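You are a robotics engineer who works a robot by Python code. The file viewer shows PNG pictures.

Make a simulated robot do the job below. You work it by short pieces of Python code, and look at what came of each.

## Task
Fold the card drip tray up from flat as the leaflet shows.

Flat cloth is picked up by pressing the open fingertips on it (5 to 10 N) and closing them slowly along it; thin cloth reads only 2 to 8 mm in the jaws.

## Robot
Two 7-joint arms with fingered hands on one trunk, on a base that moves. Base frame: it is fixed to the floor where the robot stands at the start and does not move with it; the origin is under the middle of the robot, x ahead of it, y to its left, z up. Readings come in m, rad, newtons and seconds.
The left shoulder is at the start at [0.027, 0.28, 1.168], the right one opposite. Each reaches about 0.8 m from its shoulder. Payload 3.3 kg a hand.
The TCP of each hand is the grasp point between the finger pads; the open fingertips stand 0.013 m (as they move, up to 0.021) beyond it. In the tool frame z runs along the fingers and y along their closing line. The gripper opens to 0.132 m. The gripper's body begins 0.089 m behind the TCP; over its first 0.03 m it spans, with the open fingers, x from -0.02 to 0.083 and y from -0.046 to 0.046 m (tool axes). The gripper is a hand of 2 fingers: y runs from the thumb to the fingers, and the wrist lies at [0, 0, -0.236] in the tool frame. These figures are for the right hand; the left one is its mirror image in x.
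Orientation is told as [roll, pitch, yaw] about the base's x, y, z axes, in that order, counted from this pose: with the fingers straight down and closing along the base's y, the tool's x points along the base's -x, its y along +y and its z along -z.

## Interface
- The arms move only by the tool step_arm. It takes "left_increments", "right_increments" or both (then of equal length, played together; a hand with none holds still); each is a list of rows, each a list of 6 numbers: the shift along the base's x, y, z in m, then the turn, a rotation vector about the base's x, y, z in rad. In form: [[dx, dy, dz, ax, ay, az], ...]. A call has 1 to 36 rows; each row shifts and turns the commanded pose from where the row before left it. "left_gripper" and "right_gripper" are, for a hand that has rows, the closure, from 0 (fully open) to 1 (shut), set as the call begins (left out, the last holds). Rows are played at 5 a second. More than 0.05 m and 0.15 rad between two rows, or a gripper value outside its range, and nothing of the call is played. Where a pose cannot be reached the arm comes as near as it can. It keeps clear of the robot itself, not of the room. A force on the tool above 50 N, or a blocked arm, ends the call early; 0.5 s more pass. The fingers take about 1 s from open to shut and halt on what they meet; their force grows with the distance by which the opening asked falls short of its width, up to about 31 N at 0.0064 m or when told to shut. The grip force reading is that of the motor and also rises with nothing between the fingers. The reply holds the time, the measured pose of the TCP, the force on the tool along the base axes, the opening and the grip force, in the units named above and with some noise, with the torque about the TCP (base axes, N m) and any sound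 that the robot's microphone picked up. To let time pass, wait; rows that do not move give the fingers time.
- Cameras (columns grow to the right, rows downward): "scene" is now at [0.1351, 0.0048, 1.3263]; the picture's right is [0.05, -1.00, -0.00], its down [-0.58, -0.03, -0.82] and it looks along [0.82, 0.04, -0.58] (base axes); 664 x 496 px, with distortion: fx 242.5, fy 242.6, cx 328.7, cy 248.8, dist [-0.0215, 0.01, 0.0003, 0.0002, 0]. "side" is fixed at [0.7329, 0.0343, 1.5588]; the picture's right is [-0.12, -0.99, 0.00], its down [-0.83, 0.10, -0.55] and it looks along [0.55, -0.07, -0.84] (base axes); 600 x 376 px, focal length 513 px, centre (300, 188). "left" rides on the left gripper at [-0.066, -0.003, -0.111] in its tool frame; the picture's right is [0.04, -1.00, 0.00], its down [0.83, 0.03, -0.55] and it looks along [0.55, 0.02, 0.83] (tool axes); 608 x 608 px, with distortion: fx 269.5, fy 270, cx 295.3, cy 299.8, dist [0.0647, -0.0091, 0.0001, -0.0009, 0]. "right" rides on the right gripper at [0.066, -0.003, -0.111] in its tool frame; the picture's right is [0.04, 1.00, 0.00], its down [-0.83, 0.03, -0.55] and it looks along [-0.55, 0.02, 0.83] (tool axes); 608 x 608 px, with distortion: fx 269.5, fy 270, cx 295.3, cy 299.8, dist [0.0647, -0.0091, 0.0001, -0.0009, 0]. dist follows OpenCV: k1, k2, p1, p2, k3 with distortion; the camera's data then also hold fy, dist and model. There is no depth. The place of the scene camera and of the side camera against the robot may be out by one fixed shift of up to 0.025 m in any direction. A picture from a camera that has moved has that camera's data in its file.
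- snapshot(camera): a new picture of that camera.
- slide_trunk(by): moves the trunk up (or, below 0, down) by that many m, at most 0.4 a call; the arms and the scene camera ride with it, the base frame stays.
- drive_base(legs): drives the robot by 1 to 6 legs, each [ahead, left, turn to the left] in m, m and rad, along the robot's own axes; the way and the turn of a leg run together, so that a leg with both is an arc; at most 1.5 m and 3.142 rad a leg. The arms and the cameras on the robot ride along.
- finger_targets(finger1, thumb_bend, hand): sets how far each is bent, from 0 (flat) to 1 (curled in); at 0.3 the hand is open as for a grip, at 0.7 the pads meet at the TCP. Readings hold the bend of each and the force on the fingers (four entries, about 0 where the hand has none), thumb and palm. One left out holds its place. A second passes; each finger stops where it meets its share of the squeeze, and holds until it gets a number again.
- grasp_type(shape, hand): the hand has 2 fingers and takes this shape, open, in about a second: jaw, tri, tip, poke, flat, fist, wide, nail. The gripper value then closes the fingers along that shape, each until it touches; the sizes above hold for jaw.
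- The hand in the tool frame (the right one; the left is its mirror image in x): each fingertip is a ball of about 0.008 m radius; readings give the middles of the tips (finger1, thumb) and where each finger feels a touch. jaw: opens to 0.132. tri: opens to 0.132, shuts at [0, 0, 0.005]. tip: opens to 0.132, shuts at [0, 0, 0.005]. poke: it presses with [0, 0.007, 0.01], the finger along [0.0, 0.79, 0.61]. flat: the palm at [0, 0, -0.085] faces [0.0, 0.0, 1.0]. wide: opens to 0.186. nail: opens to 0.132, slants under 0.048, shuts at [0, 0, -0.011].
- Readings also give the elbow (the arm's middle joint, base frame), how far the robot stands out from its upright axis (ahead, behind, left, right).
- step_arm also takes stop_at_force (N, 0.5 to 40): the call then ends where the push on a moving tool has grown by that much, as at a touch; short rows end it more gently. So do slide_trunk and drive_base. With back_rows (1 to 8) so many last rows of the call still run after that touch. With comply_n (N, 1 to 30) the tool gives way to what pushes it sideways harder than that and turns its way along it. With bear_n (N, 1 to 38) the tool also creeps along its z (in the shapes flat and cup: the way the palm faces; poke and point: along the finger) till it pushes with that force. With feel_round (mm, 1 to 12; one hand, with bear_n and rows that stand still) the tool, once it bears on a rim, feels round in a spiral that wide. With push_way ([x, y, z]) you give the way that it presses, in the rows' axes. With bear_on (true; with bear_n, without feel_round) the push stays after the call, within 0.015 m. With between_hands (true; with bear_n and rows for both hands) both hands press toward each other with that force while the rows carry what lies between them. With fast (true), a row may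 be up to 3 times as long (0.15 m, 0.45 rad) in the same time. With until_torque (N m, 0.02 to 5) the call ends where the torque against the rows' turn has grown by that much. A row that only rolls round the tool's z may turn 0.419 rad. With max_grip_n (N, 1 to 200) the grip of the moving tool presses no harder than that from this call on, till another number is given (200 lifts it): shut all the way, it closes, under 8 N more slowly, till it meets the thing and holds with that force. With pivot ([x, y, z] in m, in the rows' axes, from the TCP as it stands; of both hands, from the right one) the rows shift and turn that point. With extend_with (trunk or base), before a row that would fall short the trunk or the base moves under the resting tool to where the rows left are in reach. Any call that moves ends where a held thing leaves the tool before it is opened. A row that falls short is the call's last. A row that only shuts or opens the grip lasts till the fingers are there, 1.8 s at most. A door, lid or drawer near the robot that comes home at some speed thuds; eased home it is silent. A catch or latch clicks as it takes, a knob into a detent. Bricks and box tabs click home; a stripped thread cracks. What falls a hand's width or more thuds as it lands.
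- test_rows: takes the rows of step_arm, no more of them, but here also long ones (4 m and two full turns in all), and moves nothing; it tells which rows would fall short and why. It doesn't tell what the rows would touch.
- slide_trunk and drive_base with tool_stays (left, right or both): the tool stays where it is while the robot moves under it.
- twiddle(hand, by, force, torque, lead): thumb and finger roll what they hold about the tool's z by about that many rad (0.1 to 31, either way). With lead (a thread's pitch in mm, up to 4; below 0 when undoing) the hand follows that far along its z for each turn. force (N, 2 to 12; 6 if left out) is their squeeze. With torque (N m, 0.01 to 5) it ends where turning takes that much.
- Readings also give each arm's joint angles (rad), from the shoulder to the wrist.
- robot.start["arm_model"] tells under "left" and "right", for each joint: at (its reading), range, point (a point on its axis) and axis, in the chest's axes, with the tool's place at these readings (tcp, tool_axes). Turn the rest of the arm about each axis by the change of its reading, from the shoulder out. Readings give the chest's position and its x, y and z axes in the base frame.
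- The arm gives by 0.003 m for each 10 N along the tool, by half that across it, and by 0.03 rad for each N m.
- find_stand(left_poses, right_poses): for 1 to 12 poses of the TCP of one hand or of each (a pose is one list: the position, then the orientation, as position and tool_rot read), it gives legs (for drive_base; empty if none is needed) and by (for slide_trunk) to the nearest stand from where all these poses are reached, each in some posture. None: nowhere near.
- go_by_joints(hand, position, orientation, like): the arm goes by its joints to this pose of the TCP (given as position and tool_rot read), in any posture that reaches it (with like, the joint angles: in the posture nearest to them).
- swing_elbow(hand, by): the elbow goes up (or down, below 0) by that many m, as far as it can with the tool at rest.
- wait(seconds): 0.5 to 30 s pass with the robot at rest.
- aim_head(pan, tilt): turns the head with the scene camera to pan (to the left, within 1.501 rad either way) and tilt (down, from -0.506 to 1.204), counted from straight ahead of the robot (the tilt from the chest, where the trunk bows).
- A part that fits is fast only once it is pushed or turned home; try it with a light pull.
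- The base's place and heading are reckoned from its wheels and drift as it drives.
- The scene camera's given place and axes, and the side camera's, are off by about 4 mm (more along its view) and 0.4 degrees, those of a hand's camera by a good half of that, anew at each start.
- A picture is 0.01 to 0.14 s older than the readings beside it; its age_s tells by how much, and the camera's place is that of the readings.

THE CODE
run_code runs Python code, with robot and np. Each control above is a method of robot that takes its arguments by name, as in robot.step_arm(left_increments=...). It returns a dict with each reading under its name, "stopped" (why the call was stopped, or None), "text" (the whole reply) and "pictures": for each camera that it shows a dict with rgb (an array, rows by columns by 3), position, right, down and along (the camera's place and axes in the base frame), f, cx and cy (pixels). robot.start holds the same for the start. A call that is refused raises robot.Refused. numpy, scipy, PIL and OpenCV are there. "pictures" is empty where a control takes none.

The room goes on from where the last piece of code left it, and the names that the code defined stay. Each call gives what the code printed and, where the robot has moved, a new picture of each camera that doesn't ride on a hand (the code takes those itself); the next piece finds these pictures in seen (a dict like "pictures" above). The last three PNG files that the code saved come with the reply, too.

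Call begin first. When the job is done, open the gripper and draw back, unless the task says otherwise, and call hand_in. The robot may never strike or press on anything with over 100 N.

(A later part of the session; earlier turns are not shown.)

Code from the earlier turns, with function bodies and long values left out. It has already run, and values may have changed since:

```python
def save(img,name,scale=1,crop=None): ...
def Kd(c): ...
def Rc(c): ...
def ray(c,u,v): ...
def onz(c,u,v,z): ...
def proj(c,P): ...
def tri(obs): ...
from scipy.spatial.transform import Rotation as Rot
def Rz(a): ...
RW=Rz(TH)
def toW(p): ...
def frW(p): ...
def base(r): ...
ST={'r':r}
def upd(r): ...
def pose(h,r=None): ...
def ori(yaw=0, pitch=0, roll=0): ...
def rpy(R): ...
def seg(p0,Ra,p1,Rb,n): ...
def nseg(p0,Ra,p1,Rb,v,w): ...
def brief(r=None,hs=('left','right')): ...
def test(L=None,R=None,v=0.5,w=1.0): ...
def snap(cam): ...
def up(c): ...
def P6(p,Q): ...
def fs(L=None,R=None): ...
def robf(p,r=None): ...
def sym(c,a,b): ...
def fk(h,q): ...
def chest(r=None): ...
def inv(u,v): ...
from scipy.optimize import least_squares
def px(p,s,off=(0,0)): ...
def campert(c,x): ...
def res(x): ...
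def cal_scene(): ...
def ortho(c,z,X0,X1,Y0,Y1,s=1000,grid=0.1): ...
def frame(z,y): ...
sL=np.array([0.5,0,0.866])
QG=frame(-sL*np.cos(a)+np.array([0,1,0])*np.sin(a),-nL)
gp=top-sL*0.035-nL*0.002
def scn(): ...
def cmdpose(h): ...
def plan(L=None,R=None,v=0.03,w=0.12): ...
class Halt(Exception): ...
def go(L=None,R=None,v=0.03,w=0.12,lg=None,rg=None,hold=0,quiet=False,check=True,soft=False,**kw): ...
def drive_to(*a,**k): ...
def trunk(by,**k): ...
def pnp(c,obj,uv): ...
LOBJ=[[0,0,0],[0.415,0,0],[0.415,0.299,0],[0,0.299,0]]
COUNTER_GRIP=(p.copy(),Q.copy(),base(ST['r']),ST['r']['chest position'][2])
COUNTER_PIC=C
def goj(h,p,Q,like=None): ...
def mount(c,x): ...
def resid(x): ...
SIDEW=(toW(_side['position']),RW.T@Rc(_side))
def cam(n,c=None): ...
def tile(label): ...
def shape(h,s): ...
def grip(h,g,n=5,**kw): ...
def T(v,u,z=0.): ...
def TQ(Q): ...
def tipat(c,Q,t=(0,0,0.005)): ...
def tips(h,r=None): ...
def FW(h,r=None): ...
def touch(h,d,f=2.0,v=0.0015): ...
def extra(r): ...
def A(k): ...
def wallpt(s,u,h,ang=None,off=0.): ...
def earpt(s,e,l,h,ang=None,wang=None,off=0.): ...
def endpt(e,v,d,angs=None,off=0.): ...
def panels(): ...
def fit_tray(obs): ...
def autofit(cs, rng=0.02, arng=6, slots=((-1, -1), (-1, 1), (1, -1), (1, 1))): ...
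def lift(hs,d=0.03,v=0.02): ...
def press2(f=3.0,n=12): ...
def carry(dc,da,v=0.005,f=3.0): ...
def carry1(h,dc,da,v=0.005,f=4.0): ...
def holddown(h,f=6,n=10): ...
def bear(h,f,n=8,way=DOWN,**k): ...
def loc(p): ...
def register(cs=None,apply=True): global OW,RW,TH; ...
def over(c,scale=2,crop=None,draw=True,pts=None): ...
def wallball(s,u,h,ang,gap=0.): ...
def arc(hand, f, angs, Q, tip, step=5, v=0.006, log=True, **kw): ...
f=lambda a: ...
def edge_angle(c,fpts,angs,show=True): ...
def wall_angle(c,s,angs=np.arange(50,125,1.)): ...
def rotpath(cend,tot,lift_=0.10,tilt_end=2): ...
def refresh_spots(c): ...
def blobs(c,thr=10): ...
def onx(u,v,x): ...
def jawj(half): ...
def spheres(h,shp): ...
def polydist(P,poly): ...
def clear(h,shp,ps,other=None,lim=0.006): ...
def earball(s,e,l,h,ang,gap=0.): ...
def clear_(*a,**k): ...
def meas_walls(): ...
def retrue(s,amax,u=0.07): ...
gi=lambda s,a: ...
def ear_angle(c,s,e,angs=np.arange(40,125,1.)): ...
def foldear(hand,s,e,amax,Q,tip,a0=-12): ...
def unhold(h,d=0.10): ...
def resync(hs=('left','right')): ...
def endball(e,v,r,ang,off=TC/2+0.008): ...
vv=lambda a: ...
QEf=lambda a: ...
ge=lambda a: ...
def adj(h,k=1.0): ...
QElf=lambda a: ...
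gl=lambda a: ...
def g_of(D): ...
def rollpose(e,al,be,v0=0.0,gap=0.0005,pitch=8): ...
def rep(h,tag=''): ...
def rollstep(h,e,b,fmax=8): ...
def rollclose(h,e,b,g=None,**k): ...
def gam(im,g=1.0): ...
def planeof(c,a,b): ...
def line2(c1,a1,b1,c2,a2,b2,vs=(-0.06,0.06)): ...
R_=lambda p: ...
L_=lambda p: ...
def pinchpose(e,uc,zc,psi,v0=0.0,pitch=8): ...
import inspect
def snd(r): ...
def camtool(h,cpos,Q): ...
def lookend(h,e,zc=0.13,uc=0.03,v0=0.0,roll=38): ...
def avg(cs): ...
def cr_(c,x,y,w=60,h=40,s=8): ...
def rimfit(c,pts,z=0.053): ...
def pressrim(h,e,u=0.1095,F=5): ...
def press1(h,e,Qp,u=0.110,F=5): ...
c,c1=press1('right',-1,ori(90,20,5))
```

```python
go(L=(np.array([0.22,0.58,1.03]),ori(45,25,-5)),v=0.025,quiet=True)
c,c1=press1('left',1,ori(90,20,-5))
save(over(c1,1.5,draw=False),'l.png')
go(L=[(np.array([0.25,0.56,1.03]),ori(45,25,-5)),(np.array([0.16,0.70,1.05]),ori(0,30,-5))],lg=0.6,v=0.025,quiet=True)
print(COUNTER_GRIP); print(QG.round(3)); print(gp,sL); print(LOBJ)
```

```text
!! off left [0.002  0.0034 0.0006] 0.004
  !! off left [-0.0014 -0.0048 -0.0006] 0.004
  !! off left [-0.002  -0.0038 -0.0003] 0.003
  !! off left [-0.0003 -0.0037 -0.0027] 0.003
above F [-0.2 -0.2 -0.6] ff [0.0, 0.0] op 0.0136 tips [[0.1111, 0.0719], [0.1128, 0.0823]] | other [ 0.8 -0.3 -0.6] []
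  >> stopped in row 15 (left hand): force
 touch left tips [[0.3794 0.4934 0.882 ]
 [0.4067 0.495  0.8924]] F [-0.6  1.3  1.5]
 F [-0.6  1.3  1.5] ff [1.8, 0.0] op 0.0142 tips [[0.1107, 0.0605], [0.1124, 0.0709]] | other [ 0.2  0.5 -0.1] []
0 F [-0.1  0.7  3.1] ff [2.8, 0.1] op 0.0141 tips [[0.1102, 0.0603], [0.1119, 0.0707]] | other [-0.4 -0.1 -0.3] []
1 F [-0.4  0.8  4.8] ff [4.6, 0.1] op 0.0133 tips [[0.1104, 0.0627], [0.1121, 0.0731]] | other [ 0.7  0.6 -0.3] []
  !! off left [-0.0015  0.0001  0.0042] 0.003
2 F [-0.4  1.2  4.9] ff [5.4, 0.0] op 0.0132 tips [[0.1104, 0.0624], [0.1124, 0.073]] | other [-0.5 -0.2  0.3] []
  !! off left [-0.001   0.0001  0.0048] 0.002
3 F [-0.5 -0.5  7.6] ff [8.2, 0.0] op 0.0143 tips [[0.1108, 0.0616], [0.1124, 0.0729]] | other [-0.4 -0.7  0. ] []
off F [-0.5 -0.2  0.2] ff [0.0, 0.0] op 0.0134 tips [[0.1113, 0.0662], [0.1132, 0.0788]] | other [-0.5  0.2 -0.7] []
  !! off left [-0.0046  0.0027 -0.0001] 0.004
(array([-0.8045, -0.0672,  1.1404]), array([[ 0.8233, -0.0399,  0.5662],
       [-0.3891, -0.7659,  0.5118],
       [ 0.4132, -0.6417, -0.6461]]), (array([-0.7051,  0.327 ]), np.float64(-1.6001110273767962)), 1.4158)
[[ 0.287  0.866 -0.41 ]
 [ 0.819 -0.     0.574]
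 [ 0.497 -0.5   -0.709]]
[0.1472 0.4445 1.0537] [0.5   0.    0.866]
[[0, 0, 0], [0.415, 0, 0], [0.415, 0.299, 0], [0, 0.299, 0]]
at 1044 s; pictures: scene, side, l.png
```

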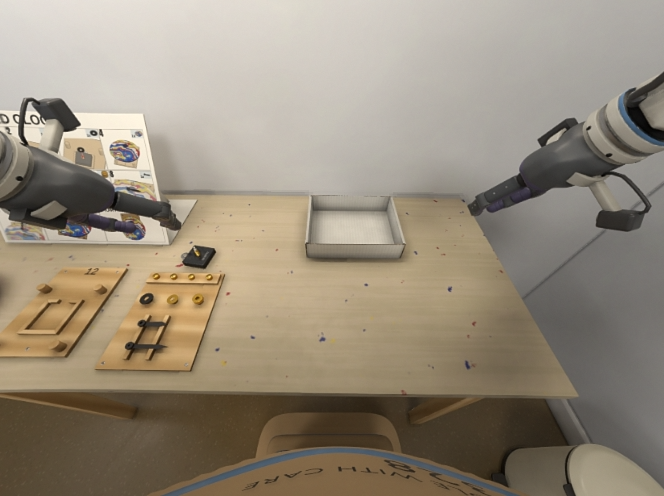

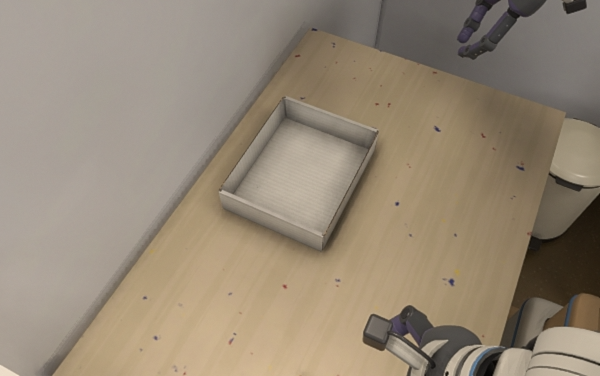

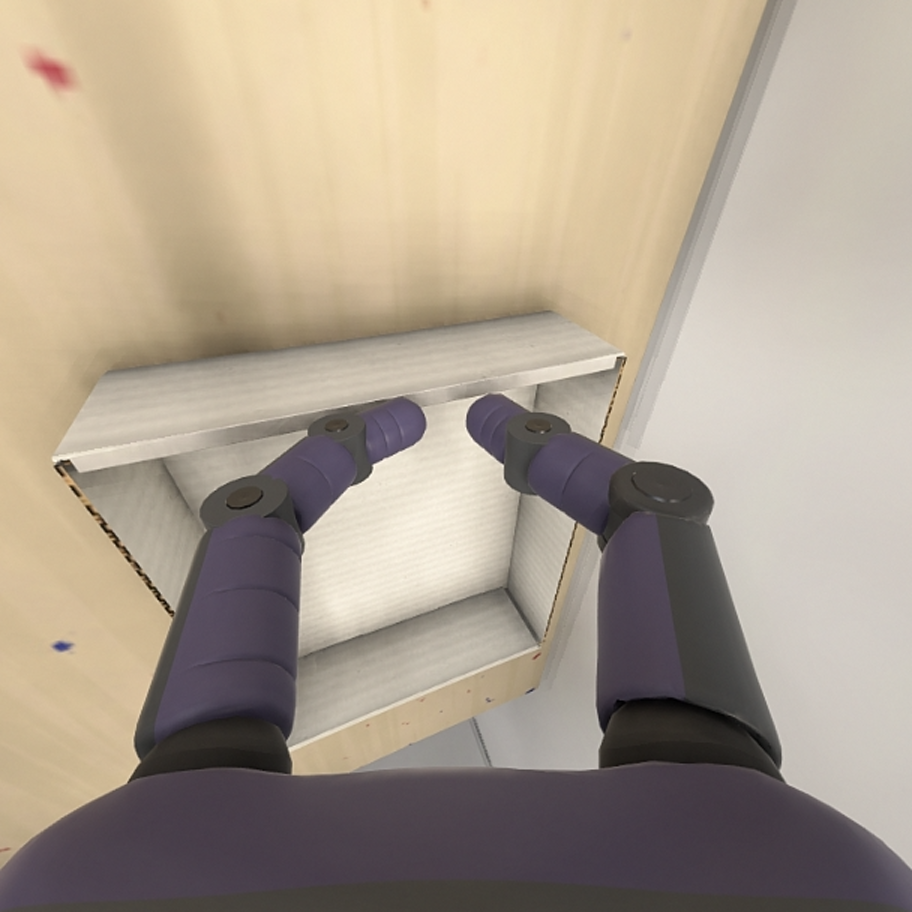

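```python
cz=lambda: ST['r']['chest position'][2]
print(cz()); trunk(1.416-cz()); print(cz())
bp,bh=base(ST['r'])
pc,Qc,(cb,ch),_=COUNTER_GRIP
def rel2w(prel,Qrel):
    bp,bh=base(ST['r']); return (np.r_[bp,0]+Rz(bh)@np.array(prel),Rz(bh)@Qrel)
prel=Rz(-ch)@(pc-np.r_[cb,0]); Qrel=Rz(-ch)@Qc; print(prel.round(3),Qrel.round(3))
pre=rel2w(prel+np.array([0.5,0,0.866])*0.12+[0,0,0.01],Qrel)
print(pose('right')[0],pose('left')[0]); test(R=[pre],v=0.04,w=0.14)
```

```text
1.1526
1.413
[ 0.397 -0.088  1.14 ] [[ 0.365  0.767 -0.528]
 [ 0.834 -0.017  0.551]
 [ 0.413 -0.642 -0.646]]
[0.201  0.2004 1.3141] [0.1573 0.7033 1.3133]
right hand would fall short: row 10, 11, 12, 13, 14, 15, 16, 17, 18 (row 10: joint 3 at its end (1 is at the shoulder); short by 0.004 m and 0.07 rad; another posture of the arm reaches the last pose; with extend_with the robot looks for a place from which the rows are in reach)
right fingertips at the last pose, as now bent (base frame): [[1.188, -0.148, 1.243], [1.174, -0.167, 1.262]]
at 1049 s; pictures: scene, side
```

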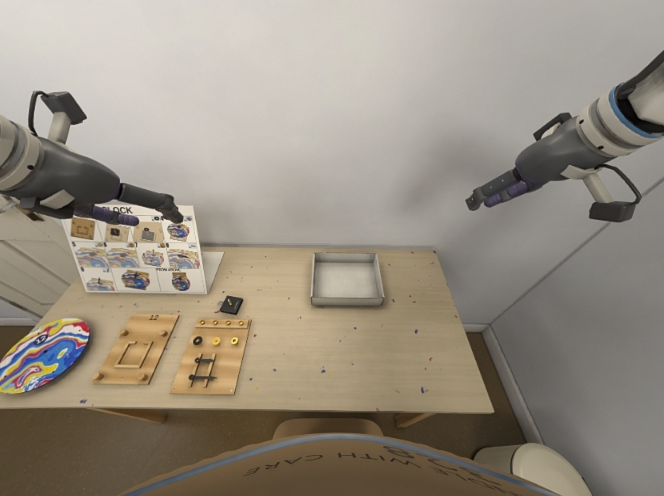

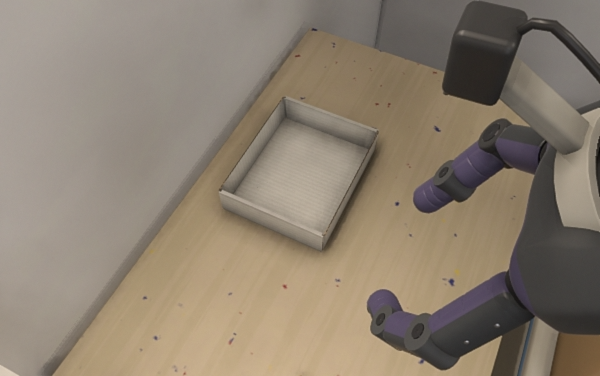

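```python
print(SIDEW[0])
go(L=(np.array([0.10,0.69,1.20]),ori(0,25,-5)),v=0.02,quiet=True)
import types
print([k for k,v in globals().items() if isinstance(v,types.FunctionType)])
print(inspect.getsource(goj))
print(robot.start['arm_model']['right'])
print(ST['r']['right_joint angles'],ST['r']['stands out'])
```

```text
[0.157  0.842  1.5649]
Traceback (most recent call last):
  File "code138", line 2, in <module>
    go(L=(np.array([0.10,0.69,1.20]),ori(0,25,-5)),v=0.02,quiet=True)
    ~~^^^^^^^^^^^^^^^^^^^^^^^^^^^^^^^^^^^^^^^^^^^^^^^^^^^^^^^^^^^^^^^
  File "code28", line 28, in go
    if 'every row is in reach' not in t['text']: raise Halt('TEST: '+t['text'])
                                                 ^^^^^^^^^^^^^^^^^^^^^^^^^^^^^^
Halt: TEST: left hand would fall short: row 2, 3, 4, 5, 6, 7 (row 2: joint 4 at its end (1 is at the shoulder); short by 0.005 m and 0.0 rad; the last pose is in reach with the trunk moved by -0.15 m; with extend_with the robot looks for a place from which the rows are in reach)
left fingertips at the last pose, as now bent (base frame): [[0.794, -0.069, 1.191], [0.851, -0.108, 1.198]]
at 1049 s; pictures: scene, side
```

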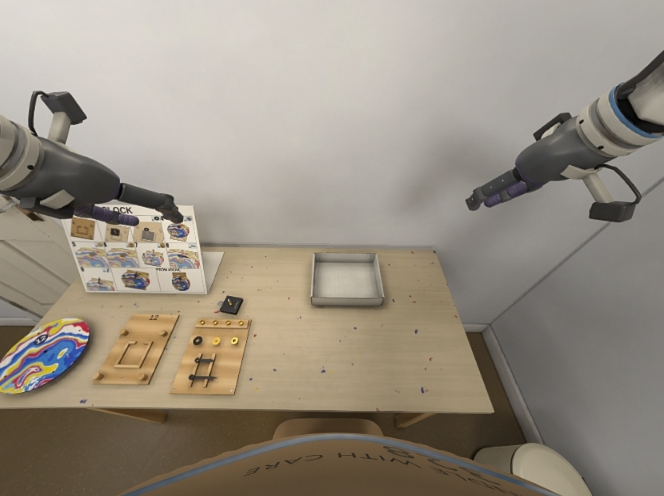

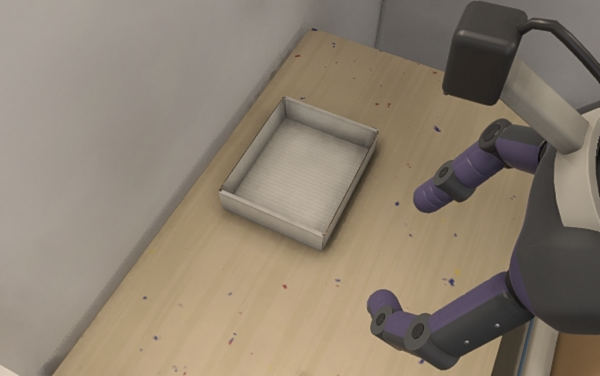

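```python
drive_to(-0.50,0.52,0)
import types
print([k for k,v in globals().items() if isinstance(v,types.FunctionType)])
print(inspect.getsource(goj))
print(robot.start['arm_model']['right'])
print(ST['r']['right_joint angles'],ST['r']['stands out'])
```

```text
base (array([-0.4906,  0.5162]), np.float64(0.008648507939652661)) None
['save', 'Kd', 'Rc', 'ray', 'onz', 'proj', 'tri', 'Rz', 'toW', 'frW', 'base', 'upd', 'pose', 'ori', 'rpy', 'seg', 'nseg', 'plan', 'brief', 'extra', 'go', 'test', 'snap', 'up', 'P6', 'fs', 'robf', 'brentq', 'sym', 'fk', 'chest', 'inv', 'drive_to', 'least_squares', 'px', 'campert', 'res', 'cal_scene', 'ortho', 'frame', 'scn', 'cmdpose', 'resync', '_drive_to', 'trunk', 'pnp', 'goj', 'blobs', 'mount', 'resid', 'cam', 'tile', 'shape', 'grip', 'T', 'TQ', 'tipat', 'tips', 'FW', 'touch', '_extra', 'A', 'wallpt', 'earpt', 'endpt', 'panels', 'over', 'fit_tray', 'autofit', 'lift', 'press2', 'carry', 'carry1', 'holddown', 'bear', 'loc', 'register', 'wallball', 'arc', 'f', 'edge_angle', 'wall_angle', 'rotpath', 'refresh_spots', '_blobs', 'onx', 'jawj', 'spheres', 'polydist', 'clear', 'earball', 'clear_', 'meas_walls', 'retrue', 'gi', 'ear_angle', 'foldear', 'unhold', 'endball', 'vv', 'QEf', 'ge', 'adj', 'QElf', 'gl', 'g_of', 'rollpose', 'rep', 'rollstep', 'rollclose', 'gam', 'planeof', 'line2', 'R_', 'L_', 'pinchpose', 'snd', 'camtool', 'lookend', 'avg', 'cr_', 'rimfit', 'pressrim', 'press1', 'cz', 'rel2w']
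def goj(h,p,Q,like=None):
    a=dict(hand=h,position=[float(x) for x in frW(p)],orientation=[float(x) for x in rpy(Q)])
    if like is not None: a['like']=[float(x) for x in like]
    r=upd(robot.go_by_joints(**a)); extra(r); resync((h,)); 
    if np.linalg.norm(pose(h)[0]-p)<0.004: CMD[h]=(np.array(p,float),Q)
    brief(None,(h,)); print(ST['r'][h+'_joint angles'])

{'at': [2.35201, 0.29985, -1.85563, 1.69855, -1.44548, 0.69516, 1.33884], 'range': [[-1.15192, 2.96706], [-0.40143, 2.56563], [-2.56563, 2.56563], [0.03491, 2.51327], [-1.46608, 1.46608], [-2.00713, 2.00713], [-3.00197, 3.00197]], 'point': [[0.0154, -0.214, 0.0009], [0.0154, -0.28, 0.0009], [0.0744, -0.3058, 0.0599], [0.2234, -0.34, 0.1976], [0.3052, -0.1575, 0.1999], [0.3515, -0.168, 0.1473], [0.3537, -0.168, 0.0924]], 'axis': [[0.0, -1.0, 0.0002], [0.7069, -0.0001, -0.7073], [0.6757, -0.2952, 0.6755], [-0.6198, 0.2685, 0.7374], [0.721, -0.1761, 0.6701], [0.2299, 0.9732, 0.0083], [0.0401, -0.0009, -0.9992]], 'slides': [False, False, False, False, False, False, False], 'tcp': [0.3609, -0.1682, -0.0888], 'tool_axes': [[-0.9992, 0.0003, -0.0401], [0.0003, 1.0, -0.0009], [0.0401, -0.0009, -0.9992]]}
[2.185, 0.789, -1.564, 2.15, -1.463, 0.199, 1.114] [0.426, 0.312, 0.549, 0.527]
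at 1053 s; pictures: scene, side
```

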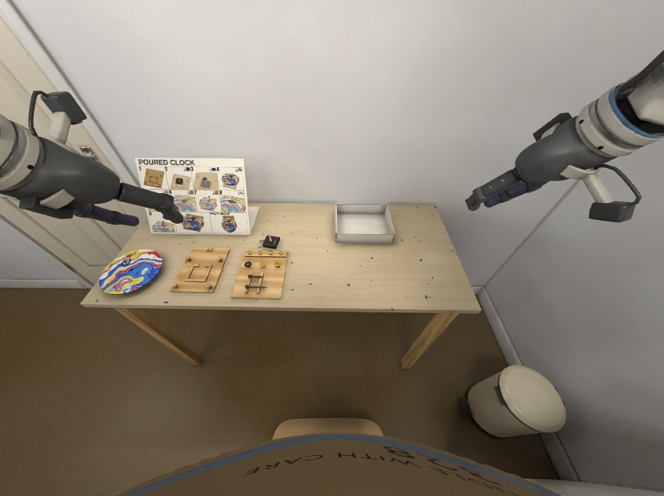

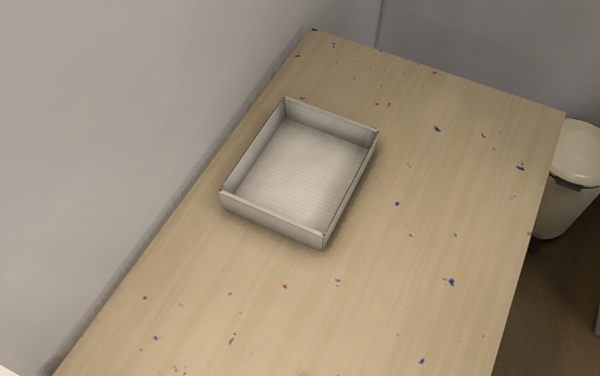

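```python
AM=robot.start['arm_model']['right']
def fkr(q):
    R=np.eye(3); t=np.zeros(3); el=None
    for i in range(7):
        a=np.array(AM['axis'][i]); a=a/np.linalg.norm(a); p=np.array(AM['point'][i])
        Ri=Rot.from_rotvec(a*(q[i]-AM['at'][i])).as_matrix()
        if i==3: el=R@p+t
        t=R@(p-Ri@p)+t; R=R@Ri
    return R@np.array(AM['tcp'])+t,R@np.array(AM['tool_axes']).T,el
r=ST['r']; cpos=toW(np.array(r['chest position'])); cax=RW.T@np.array(r['chest axes']).T
p_,Q_,el=fkr(r['right_joint angles']); print(cpos+cax@p_,pose('right')[0],np.abs(cax@Q_-pose('right')[1]).max())
lo,hi=np.array(AM['range']).T
def iks(p,Q,n=60,seed=0):
    r=ST['r']; cpos=toW(np.array(r['chest position'])); cax=RW.T@np.array(r['chest axes']).T
    pt=cax.T@(p-cpos); Qt=cax.T@Q; rng=np.random.default_rng(seed); out=[]
    for k in range(n):
        q0=lo+(hi-lo)*rng.uniform(0.1,0.9,7)
        def f(q):
            a,B,_=fkr(q); return np.r_[(a-pt)*5,Rot.from_matrix(B@Qt.T).as_rotvec()]
        s=least_squares(f,q0,bounds=(lo,hi),max_nfev=40)
        if s.cost<1e-6: out.append((np.minimum(s.x-lo,hi-s.x).min(),s.x,fkr(s.x)[2]))
    return sorted(out,key=lambda x:-x[0])
for nm,ps in (('grip',rel2w(prel,Qrel)),('pre',rel2w(prel+np.array([0.5,0,0.866])*0.11,Qrel))):
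    print(nm)
    for m,q,el in iks(*ps,n=30)[:10]: print(round(m,2),q.round(2),el.round(2))
```

```text
[-0.0899  0.2825  1.3168] [-0.0846  0.2808  1.3147] 0.002090057936154993
grip
0.23 [ 1.62  0.01 -2.34  0.65 -0.96  1.49  2.7 ] [ 0.31 -0.26 -0.  ]
0.23 [ 1.62  0.01 -2.34  0.65 -0.97  1.49  2.69] [ 0.31 -0.26 -0.  ]
0.21 [ 1.62 -0.01 -2.35  0.62 -0.99  1.51  2.67] [ 0.31 -0.26 -0.  ]
0.02 [ 1.69  0.15 -2.41  0.94 -0.28  1.38 -2.98] [ 0.31 -0.31  0.02]
0.0 [ 1.69  0.15 -2.4   0.93 -0.31  1.38 -3.  ] [ 0.31 -0.3   0.02]
0.0 [ 1.69  0.15 -2.4   0.93 -0.31  1.38 -3.  ] [ 0.31 -0.3   0.02]
0.0 [ 1.69  0.15 -2.4   0.93 -0.31  1.38 -3.  ] [ 0.31 -0.31  0.02]
pre
at 1053 s; pictures: none, as the robot has not moved
```

```python
Ry=lambda d: Rot.from_euler('y',d,degrees=True).as_matrix()
print((Ry(10)@QG).round(3))
def best(ps,n=14):
    s=iks(*ps,n=n); 
    return (round(s[0][0],2),s[0][1].round(2),s[0][2].round(2)) if s else None
for left in (-0.088,-0.03):
  for nm,d,Q in (('grip',0,QG),('pre',0.07,QG),('tilt',0.0,Ry(10)@QG)):
    print(left,nm,best(rel2w(np.array([0.395,left,1.142])+sL*d,Q)))
for nm,d,Q in (('place',0,Ry(10)@QG),('out',0.07,Ry(10)@QG)):
    print(nm,best(rel2w(np.array([0.352,-0.05,1.142])+sL*d,Q)))
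```

```text
[[ 0.369  0.766 -0.527]
 [ 0.819  0.     0.574]
 [ 0.439 -0.643 -0.627]]
-0.088 grip (np.float64(0.06), array([ 1.82,  0.25, -2.46,  1.23, -0.12,  1.11, -2.94]), array([ 0.3 , -0.34,  0.05]))
-0.088 pre (np.float64(0.32), array([ 1.79,  0.08, -2.23,  0.75, -0.99,  1.38,  2.68]), array([ 0.3 , -0.28,  0.05]))
-0.088 tilt (np.float64(0.28), array([ 1.62,  0.05, -2.29,  0.7 , -0.95,  1.46,  2.7 ]), array([ 0.31, -0.27, -0.  ]))
-0.03 grip (np.float64(0.05), array([ 1.76,  0.14, -2.32,  1.14, -0.25,  1.08, -2.95]), array([ 0.3 , -0.3 ,  0.04]))
-0.03 pre (np.float64(0.2), array([ 1.82,  0.08, -2.36,  0.93, -0.13,  1.3 , -2.8 ]), array([ 0.3 , -0.28,  0.05]))
-0.03 tilt (np.float64(0.23), array([ 1.33, -0.05, -2.33,  0.27,  1.05,  1.71, -1.73]), array([ 0.29, -0.24, -0.09]))
place (np.float64(0.04), array([ 1.72,  0.23, -2.26,  1.24, -0.36,  1.13, -2.96]), array([ 0.3 , -0.32,  0.03]))
out (np.float64(0.11), array([ 1.47,  0.06, -2.26,  0.49,  1.36,  1.75, -1.37]), array([ 0.3 , -0.27, -0.05]))
at 1053 s; pictures: none, as the robot has not moved
```

```python
def fam(ps,q0):
    r=ST['r']; cpos=toW(np.array(r['chest position'])); cax=RW.T@np.array(r['chest axes']).T
    pt=cax.T@(ps[0]-cpos); Qt=cax.T@ps[1]
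    from scipy.optimize import minimize
    def f(q):
        a,B,_=fkr(q); return np.r_[(a-pt)*5,Rot.from_matrix(B@Qt.T).as_rotvec()]
    s=minimize(lambda x:-x[7],np.r_[q0,0],method='SLSQP',constraints=[{'type':'eq','fun':lambda x:f(x[:7])},{'type':'ineq','fun':lambda x:np.r_[x[:7]-lo-x[7],hi-x[:7]-x[7]]}],options={'maxiter':80})
    return (round(float(s.x[7]),2),s.x[:7].round(2).tolist()) if np.abs(f(s.x[:7])).max()<1e-3 else None
qa=np.array([1.7,0.1,-2.25,0.8,-1.0,1.35,2.7])
def Qin(t):  # in-plane tilt t of the fingers
    return Rot.from_rotvec(QG[:,1]*np.radians(t-35)).as_matrix()@QG
print(Qin(45)[:,2].round(3))
for t in (35,45):
  Q0=Qin(t)
  for left in (-0.088,-0.02):
    print('t',t,'left',left)
    for nm,p,Q in (('grip',[0.395,left,1.142],Q0),('pre',np.array([0.395,left,1.142])+sL*0.07,Q0),('tilt',[0.395,left,1.142],Ry(10)@Q0),('place',[0.352,left,1.142],Ry(10)@Q0),('out',np.array([0.352,left,1.142])+sL*0.07,Ry(10)@Q0)):
        print('  ',nm,fam(rel2w(p,Q),qa))
```

```text
[-0.354  0.707 -0.612]
t 35 left -0.088
   grip (0.37, [1.63, 0.24, -1.94, 0.99, -1.1, 1.01, 2.64])
   pre (0.33, [1.78, 0.08, -2.23, 0.74, -1.0, 1.39, 2.67])
   tilt (0.28, [1.62, 0.06, -2.29, 0.71, -0.93, 1.45, 2.72])
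   place (0.31, [1.59, 0.27, -1.92, 1.07, -1.16, 1.07, 2.69])
   out (0.34, [1.76, 0.11, -2.19, 0.84, -1.12, 1.43, 2.66])
t 35 left -0.02
   grip (0.33, [1.59, 0.05, -1.87, 0.83, -1.14, 0.98, 2.67])
   pre (0.27, [1.73, -0.13, -2.24, 0.52, -1.01, 1.44, 2.73])
   tilt (0.23, [1.55, -0.17, -2.32, 0.44, -0.95, 1.54, 2.77])
   place (0.27, [1.55, 0.09, -1.83, 0.91, -1.2, 1.02, 2.73])
   out (0.3, [1.71, -0.1, -2.17, 0.63, -1.15, 1.47, 2.7])
t 45 left -0.088
   grip (0.37, [1.5, 0.4, -1.71, 1.09, -1.09, 0.9, 2.63])
   pre (0.38, [1.69, 0.26, -1.93, 0.86, -1.09, 1.19, 2.62])
   tilt (0.38, [1.54, 0.22, -1.99, 0.8, -1.08, 1.26, 2.62])
   place (0.29, [1.43, 0.44, -1.65, 1.18, -1.17, 0.92, 2.71])
   out (0.3, [1.64, 0.33, -1.84, 1.0, -1.17, 1.18, 2.71])
t 45 left -0.02
   grip (0.33, [1.45, 0.24, -1.59, 0.99, -1.14, 0.79, 2.67])
   pre (0.34, [1.65, 0.09, -1.83, 0.73, -1.13, 1.12, 2.66])
   tilt (0.35, [1.5, 0.04, -1.91, 0.65, -1.12, 1.22, 2.65])
   place (0.24, [1.37, 0.27, -1.5, 1.08, -1.22, 0.79, 2.76])
   out (0.25, [1.59, 0.16, -1.71, 0.88, -1.22, 1.08, 2.75])
at 1053 s; pictures: none, as the robot has not moved
```

```python
Q0=Qin(40); PREL=np.array([0.395,-0.088,1.142])
ps=rel2w(PREL+sL*0.07,Q0); m,q=fam(ps,qa); print(m,q)
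goj('right',ps[0],ps[1],like=q)
r=go(R=(None,None),rg=0.4,hold=4,max_grip_n=200,check=False)
print(cz(),ST['r']['stands out'],pose('left')[0])
save(COUNTER_PIC,'cp.png',1.5)
```

```text
0.39 [1.74, 0.16, -2.08, 0.78, -1.08, 1.29, 2.62]
 r p[-0.0591  0.4316  1.2024] z[-0.39  0.64 -0.66] y[ 0.87  0.01 -0.5 ] F[ 0.4  0.4 -0.1] op0.0139 gf0.1 ff[0.1, 0.0, 0.0, 0.1] el[-0.18  0.21  1.45]
 t 1056.1 stopped None {}
[1.74, 0.168, -2.04, 0.794, -1.143, 1.26, 2.574]
 r p[-0.0603  0.4321  1.203 ] z[-0.39  0.64 -0.66] y[ 0.87  0.01 -0.5 ] F[ 0.1 -0.3 -0.6] op0.0778 gf0.0 ff[0.0, 0.0, 0.0, 0.1] el[-0.18  0.21  1.45]
 t 1058.5 stopped None {}
1.4134 [0.583, 0.312, 0.55, 0.38] [-0.1269  0.7842  1.3132]
at 1059 s; pictures: scene, side, cp.png
```

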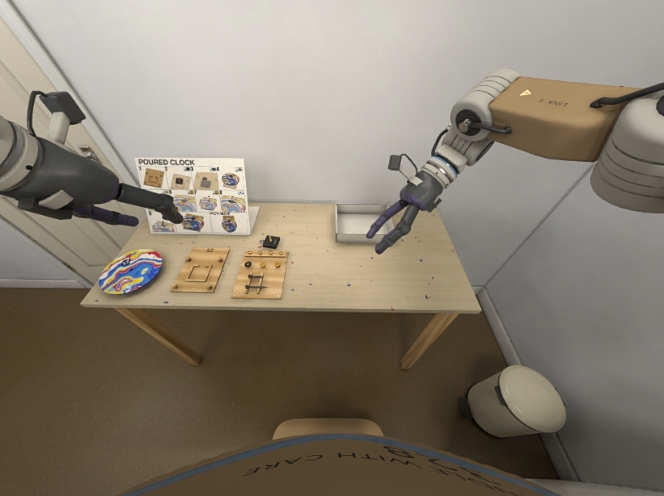

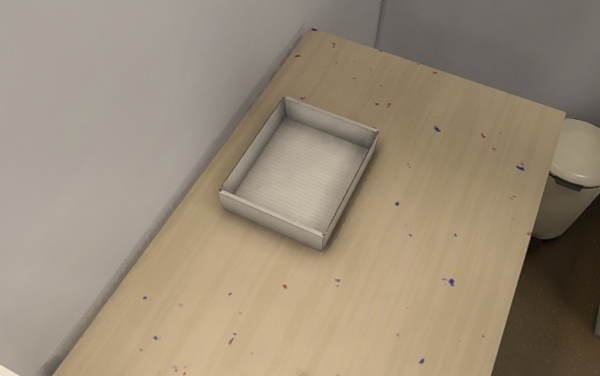

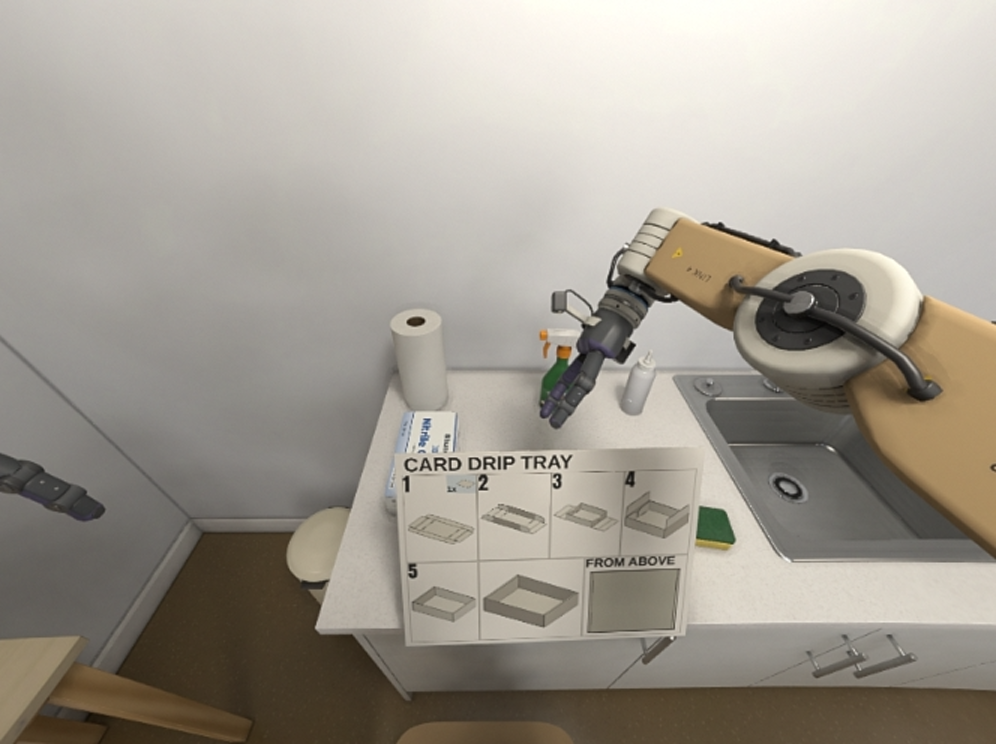

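```python
register()
trunk(0.07); print(cz(),pose('right')[0])
drive_to(-0.68,0.63,0)
drive_to(-0.68,0.63,-1.600)
r=upd(robot.aim_head(pan=0,tilt=0.7)); resync()
drive_to(-0.705,0.48,-1.600)
print(base(ST['r']))
```

```text
register n 5 shift [0.0027 0.0021] deg -0.07 rms 0.001
  >> right hand out of reach, approached as far as the arm can: row 1
1.4785 [-0.0567  0.4347  1.2686]
base (array([-0.6783,  0.6334]), np.float64(0.004480008347457987)) None
base (array([-0.6825,  0.6301]), np.float64(-1.596519991652542)) None
base (array([-0.7061,  0.4849]), np.float64(-1.609519991652542)) None
(array([-0.706 ,  0.4851]), np.float64(-1.609519991652542))
at 1076 s; pictures: scene, side
```

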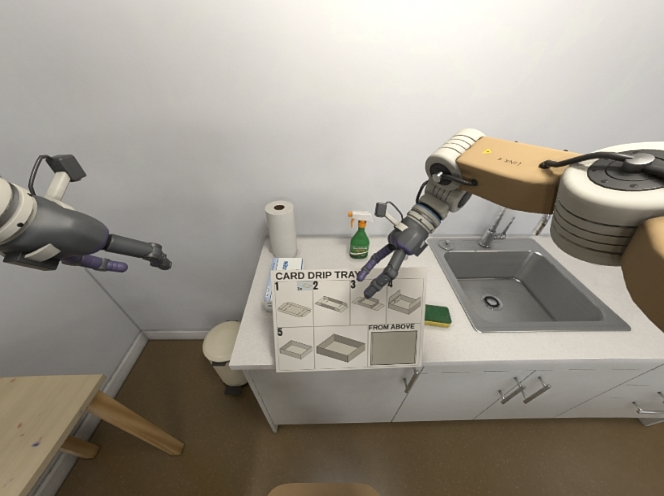

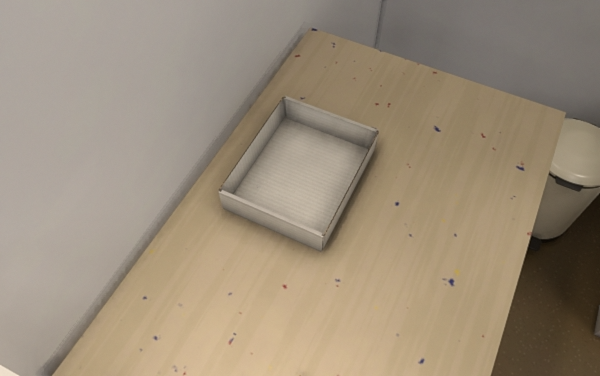

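```python
C_=avg([cam('scene') for i in range(3)])
save(over(C_,6,crop=(255,250,445,385),draw=False),'c.png')
```

```text
at 1076 s; pictures: c.png
```

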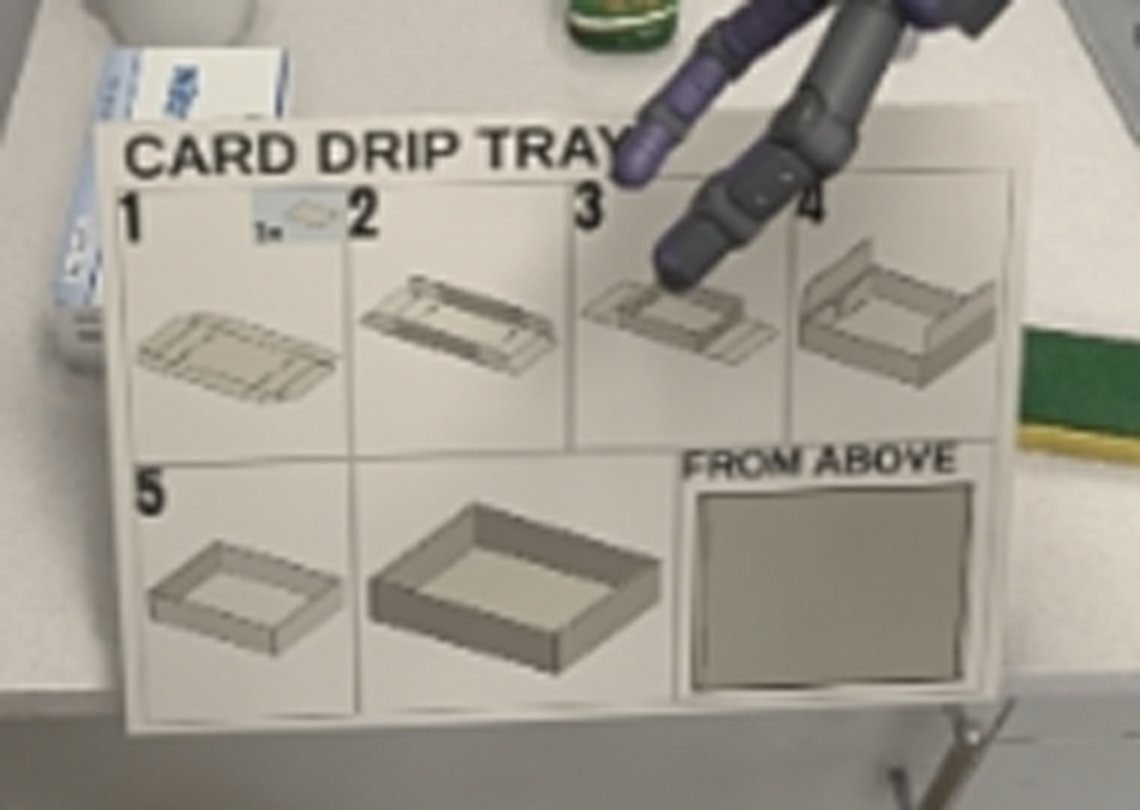

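```python
def cp_(pts,s,x0,y0): return [((x+0.5)/s-0.5+x0,(y+0.5)/s-0.5+y0) for x,y in pts]
Pl=pnp(C_,LOBJ,cp_([(96,122),(1040,102),(1000,700),(127,736)],6,255,250)); print(Pl.round(4))
def lframe(P):
    ex=(P[0]-P[1])+(P[3]-P[2]); ex/=np.linalg.norm(ex)   # to the reader's left
    up=(P[0]-P[3])+(P[1]-P[2]); up/=np.linalg.norm(up)
    return (P[0]+P[1])/2,ex,up,np.degrees(np.arctan2(ex[1],ex[0]))-90,np.degrees(np.arccos(up[2]))
top,ex,up_,hd,tilt=lframe(Pl); print(top,ex,up_,hd,tilt)
print('grip',top-up_*0.035,'was',pc)
```

```text
err [-0.2 -0.2  0.1 -0.2 -0.4  0.2  0.5  0.1]
[[-0.5711 -0.0818  1.1826]
 [-0.986  -0.0849  1.1779]
 [-0.9842  0.0633  0.9183]
 [-0.5693  0.0665  0.923 ]]
[-0.7786 -0.0834  1.1803] [0.9999 0.0076 0.0113] [-0.0061 -0.4959  0.8684] -89.56495997396979 29.731487727979736
grip [-0.7784 -0.066   1.1499] was [-0.8045 -0.0672  1.1404]
at 1076 s; pictures: none, as the robot has not moved
```

```python
drive_to(-0.690,0.338,np.radians(-89.6))
print(pose('right')[0],tips('right').round(3))
C_=avg([cam('scene') for i in range(3)])
uv=proj(C_,frW(Pl)); print(uv.round(1))
x0,y0=(uv.min(0)-15).astype(int); x1,y1=(uv.max(0)+15).astype(int); print(x0,y0)
save(over(C_,5,crop=(x0,y0,x1,y1),draw=False,pts=Pl),'c.png')
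CR=cam('right'); save(over(CR,1.3,draw=False,pts=np.linspace(Pl[0],Pl[1],11)[2:9]),'r.png')
```

```text
base (array([-0.6924,  0.3297]), np.float64(-1.561519991652542)) None
[-0.7703 -0.1059  1.2674] [[-0.767 -0.144  1.24 ]
 [-0.768 -0.062  1.289]]
[[277.6 317.6]
 [470.8 319.6]
 [454.8 435.6]
 [280.9 434.4]]
262 302
at 1080 s; pictures: scene, side, c.png, r.png
```

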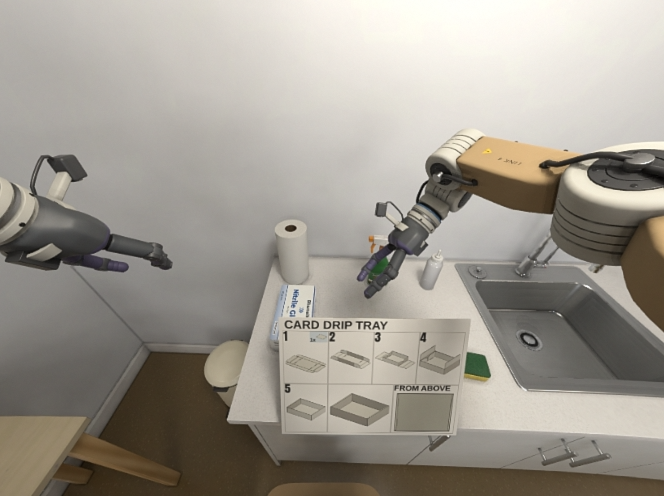

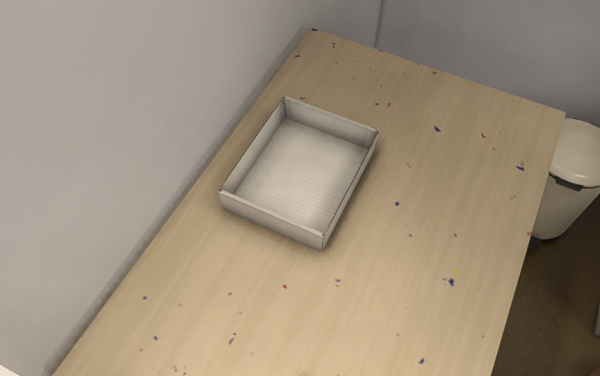

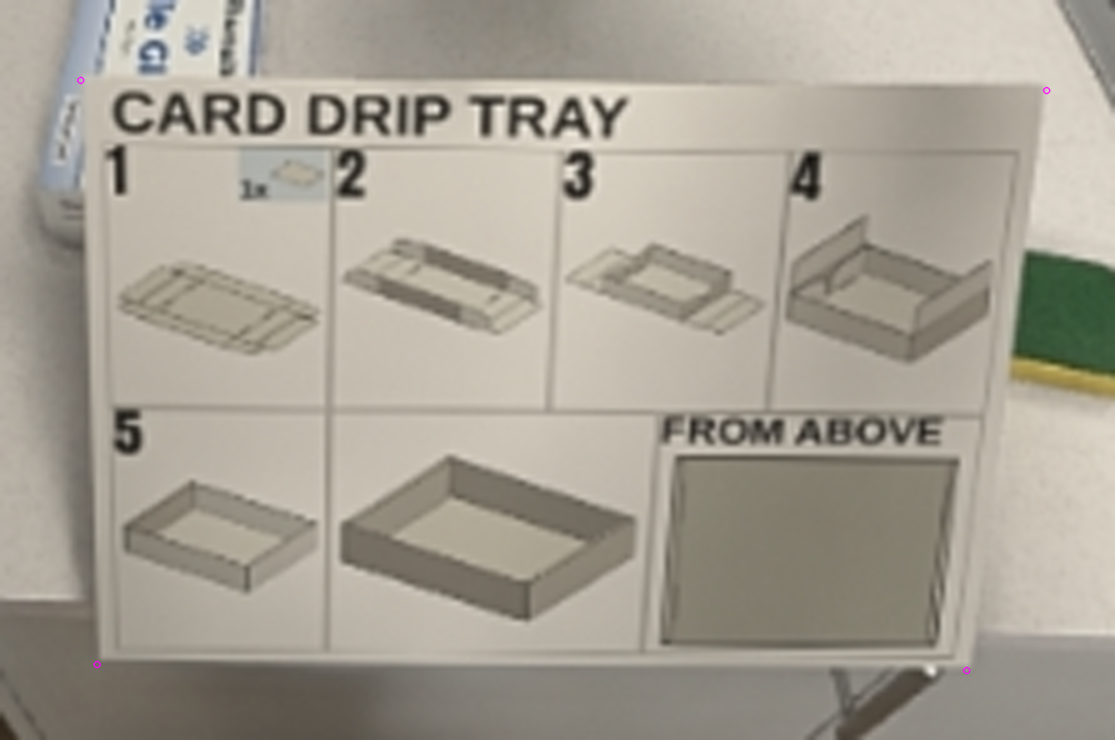

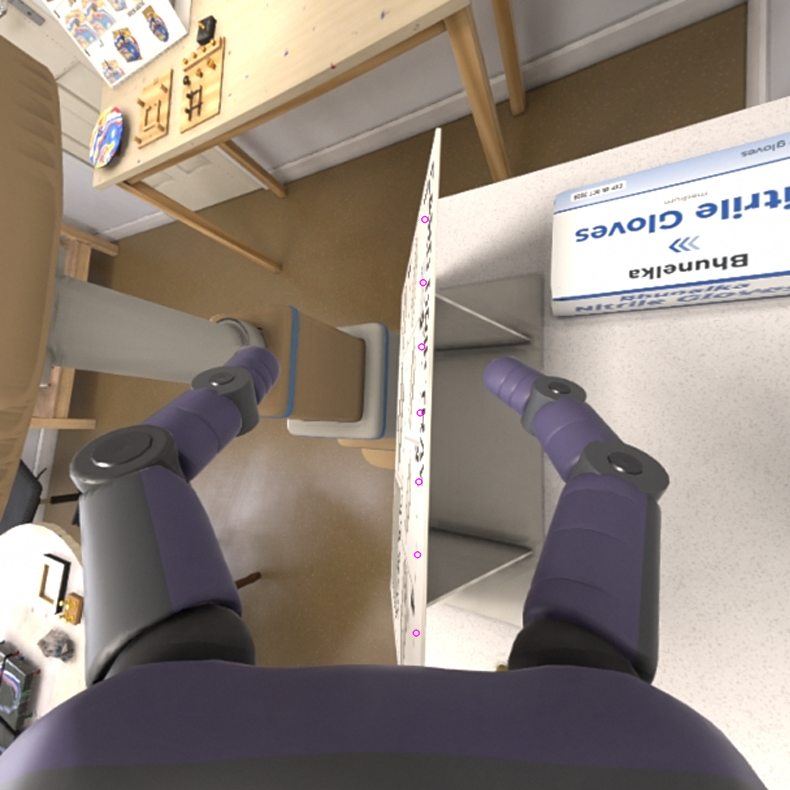

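```python
Pl=pnp(C_,LOBJ,cp_([(82,78),(1044,85),(965,668),(98,662)],5,262,302)); print(Pl.round(4))
top,ex,up_,hd,tilt=lframe(Pl); print(top,ex,up_,hd,tilt)
Rh=Rz(np.radians(hd)); Qg=Rh@Q0; upv=Rh@sL; nb=Rh@np.array([0.866,0,-0.5])
g0=top-upv*0.035+nb*0.002
trunk(1.418-cz()); print(cz(),pose('right')[0],tips('right').round(3))
go(R=(g0+upv*0.065,Qg),v=0.006,w=0.05,hold=3,stop_at_force=3); print(ST['r']['right_joint angles'])
CR=cam('right'); save(over(CR,1.3,draw=False,pts=np.linspace(Pl[0],Pl[1],21)[5:15]),'r.png')
```

```text
err [-0.  -0.2 -0.1  0.3  0.2 -0.2 -0.   0.1]
[[-0.5713 -0.0837  1.1817]
 [-0.9863 -0.0874  1.177 ]
 [-0.9846  0.0621  0.9181]
 [-0.5697  0.0658  0.9228]]
[-0.7788 -0.0856  1.1794] [0.9999 0.0088 0.0114] [-0.0054 -0.5001  0.866 ] -89.49632568532986 30.007230207791665
1.4207 [-0.771  -0.1053  1.2079] [[-0.767 -0.144  1.18 ]
 [-0.769 -0.062  1.229]]
 r p[-0.7791 -0.1021  1.2049] z[ 0.64  0.39 -0.67] y[ 0.01 -0.87 -0.5 ] F[ 0.5  0.3 -0.8] op0.0778 gf0.0 ff[0.0, 0.0, 0.1, 0.0] el[-1.    0.02  1.45]
 t 1083.3 stopped None {}
[1.73, 0.192, -1.991, 0.796, -1.241, 1.218, 2.494]
at 1083 s; pictures: scene, side, r.png
```

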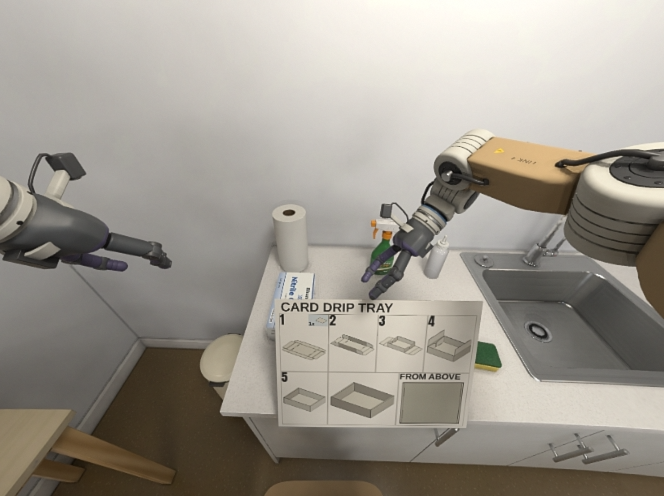

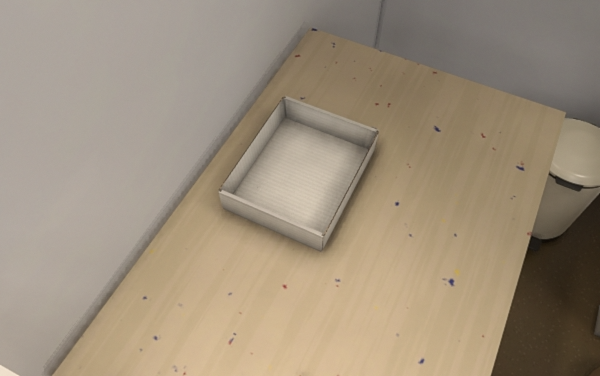

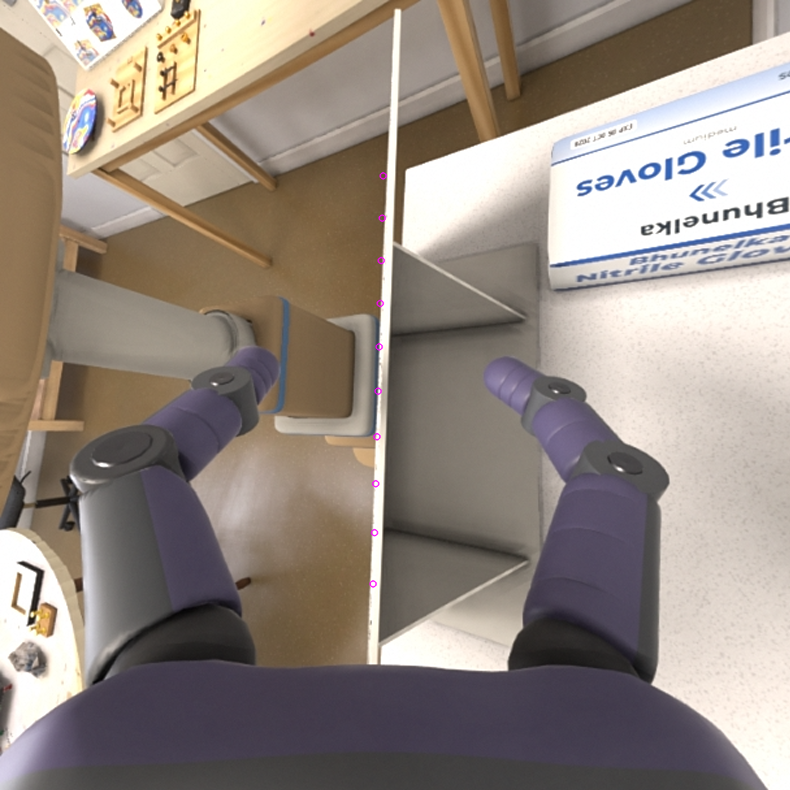

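```python
go(R=(g0-upv*0.002,Qg),v=0.005,w=0.05,hold=3,stop_at_force=3); print(ST['r']['right_joint angles'])
CR=cam('right'); save(over(CR,1.3,draw=False,pts=np.linspace(Pl[0],Pl[1],21)[5:15]),'r.png')
print(FW('right'),ST['r']['right_mean force'])
```

```text
r p[-0.779  -0.0675  1.1456] z[ 0.64  0.39 -0.67] y[ 0.01 -0.87 -0.5 ] F[ 0.9  0.1 -0.3] op0.0778 gf0.2 ff[0.1, 0.0, 0.1, 0.0] el[-1.05  0.02  1.4 ]
 t 1087.3 stopped None {}
[1.531, 0.37, -1.698, 1.077, -1.222, 0.857, 2.576]
[ 0.8877  0.1094 -0.3   ] [-0.01, 0.16, 0.24]
at 1087 s; pictures: scene, side, r.png
```

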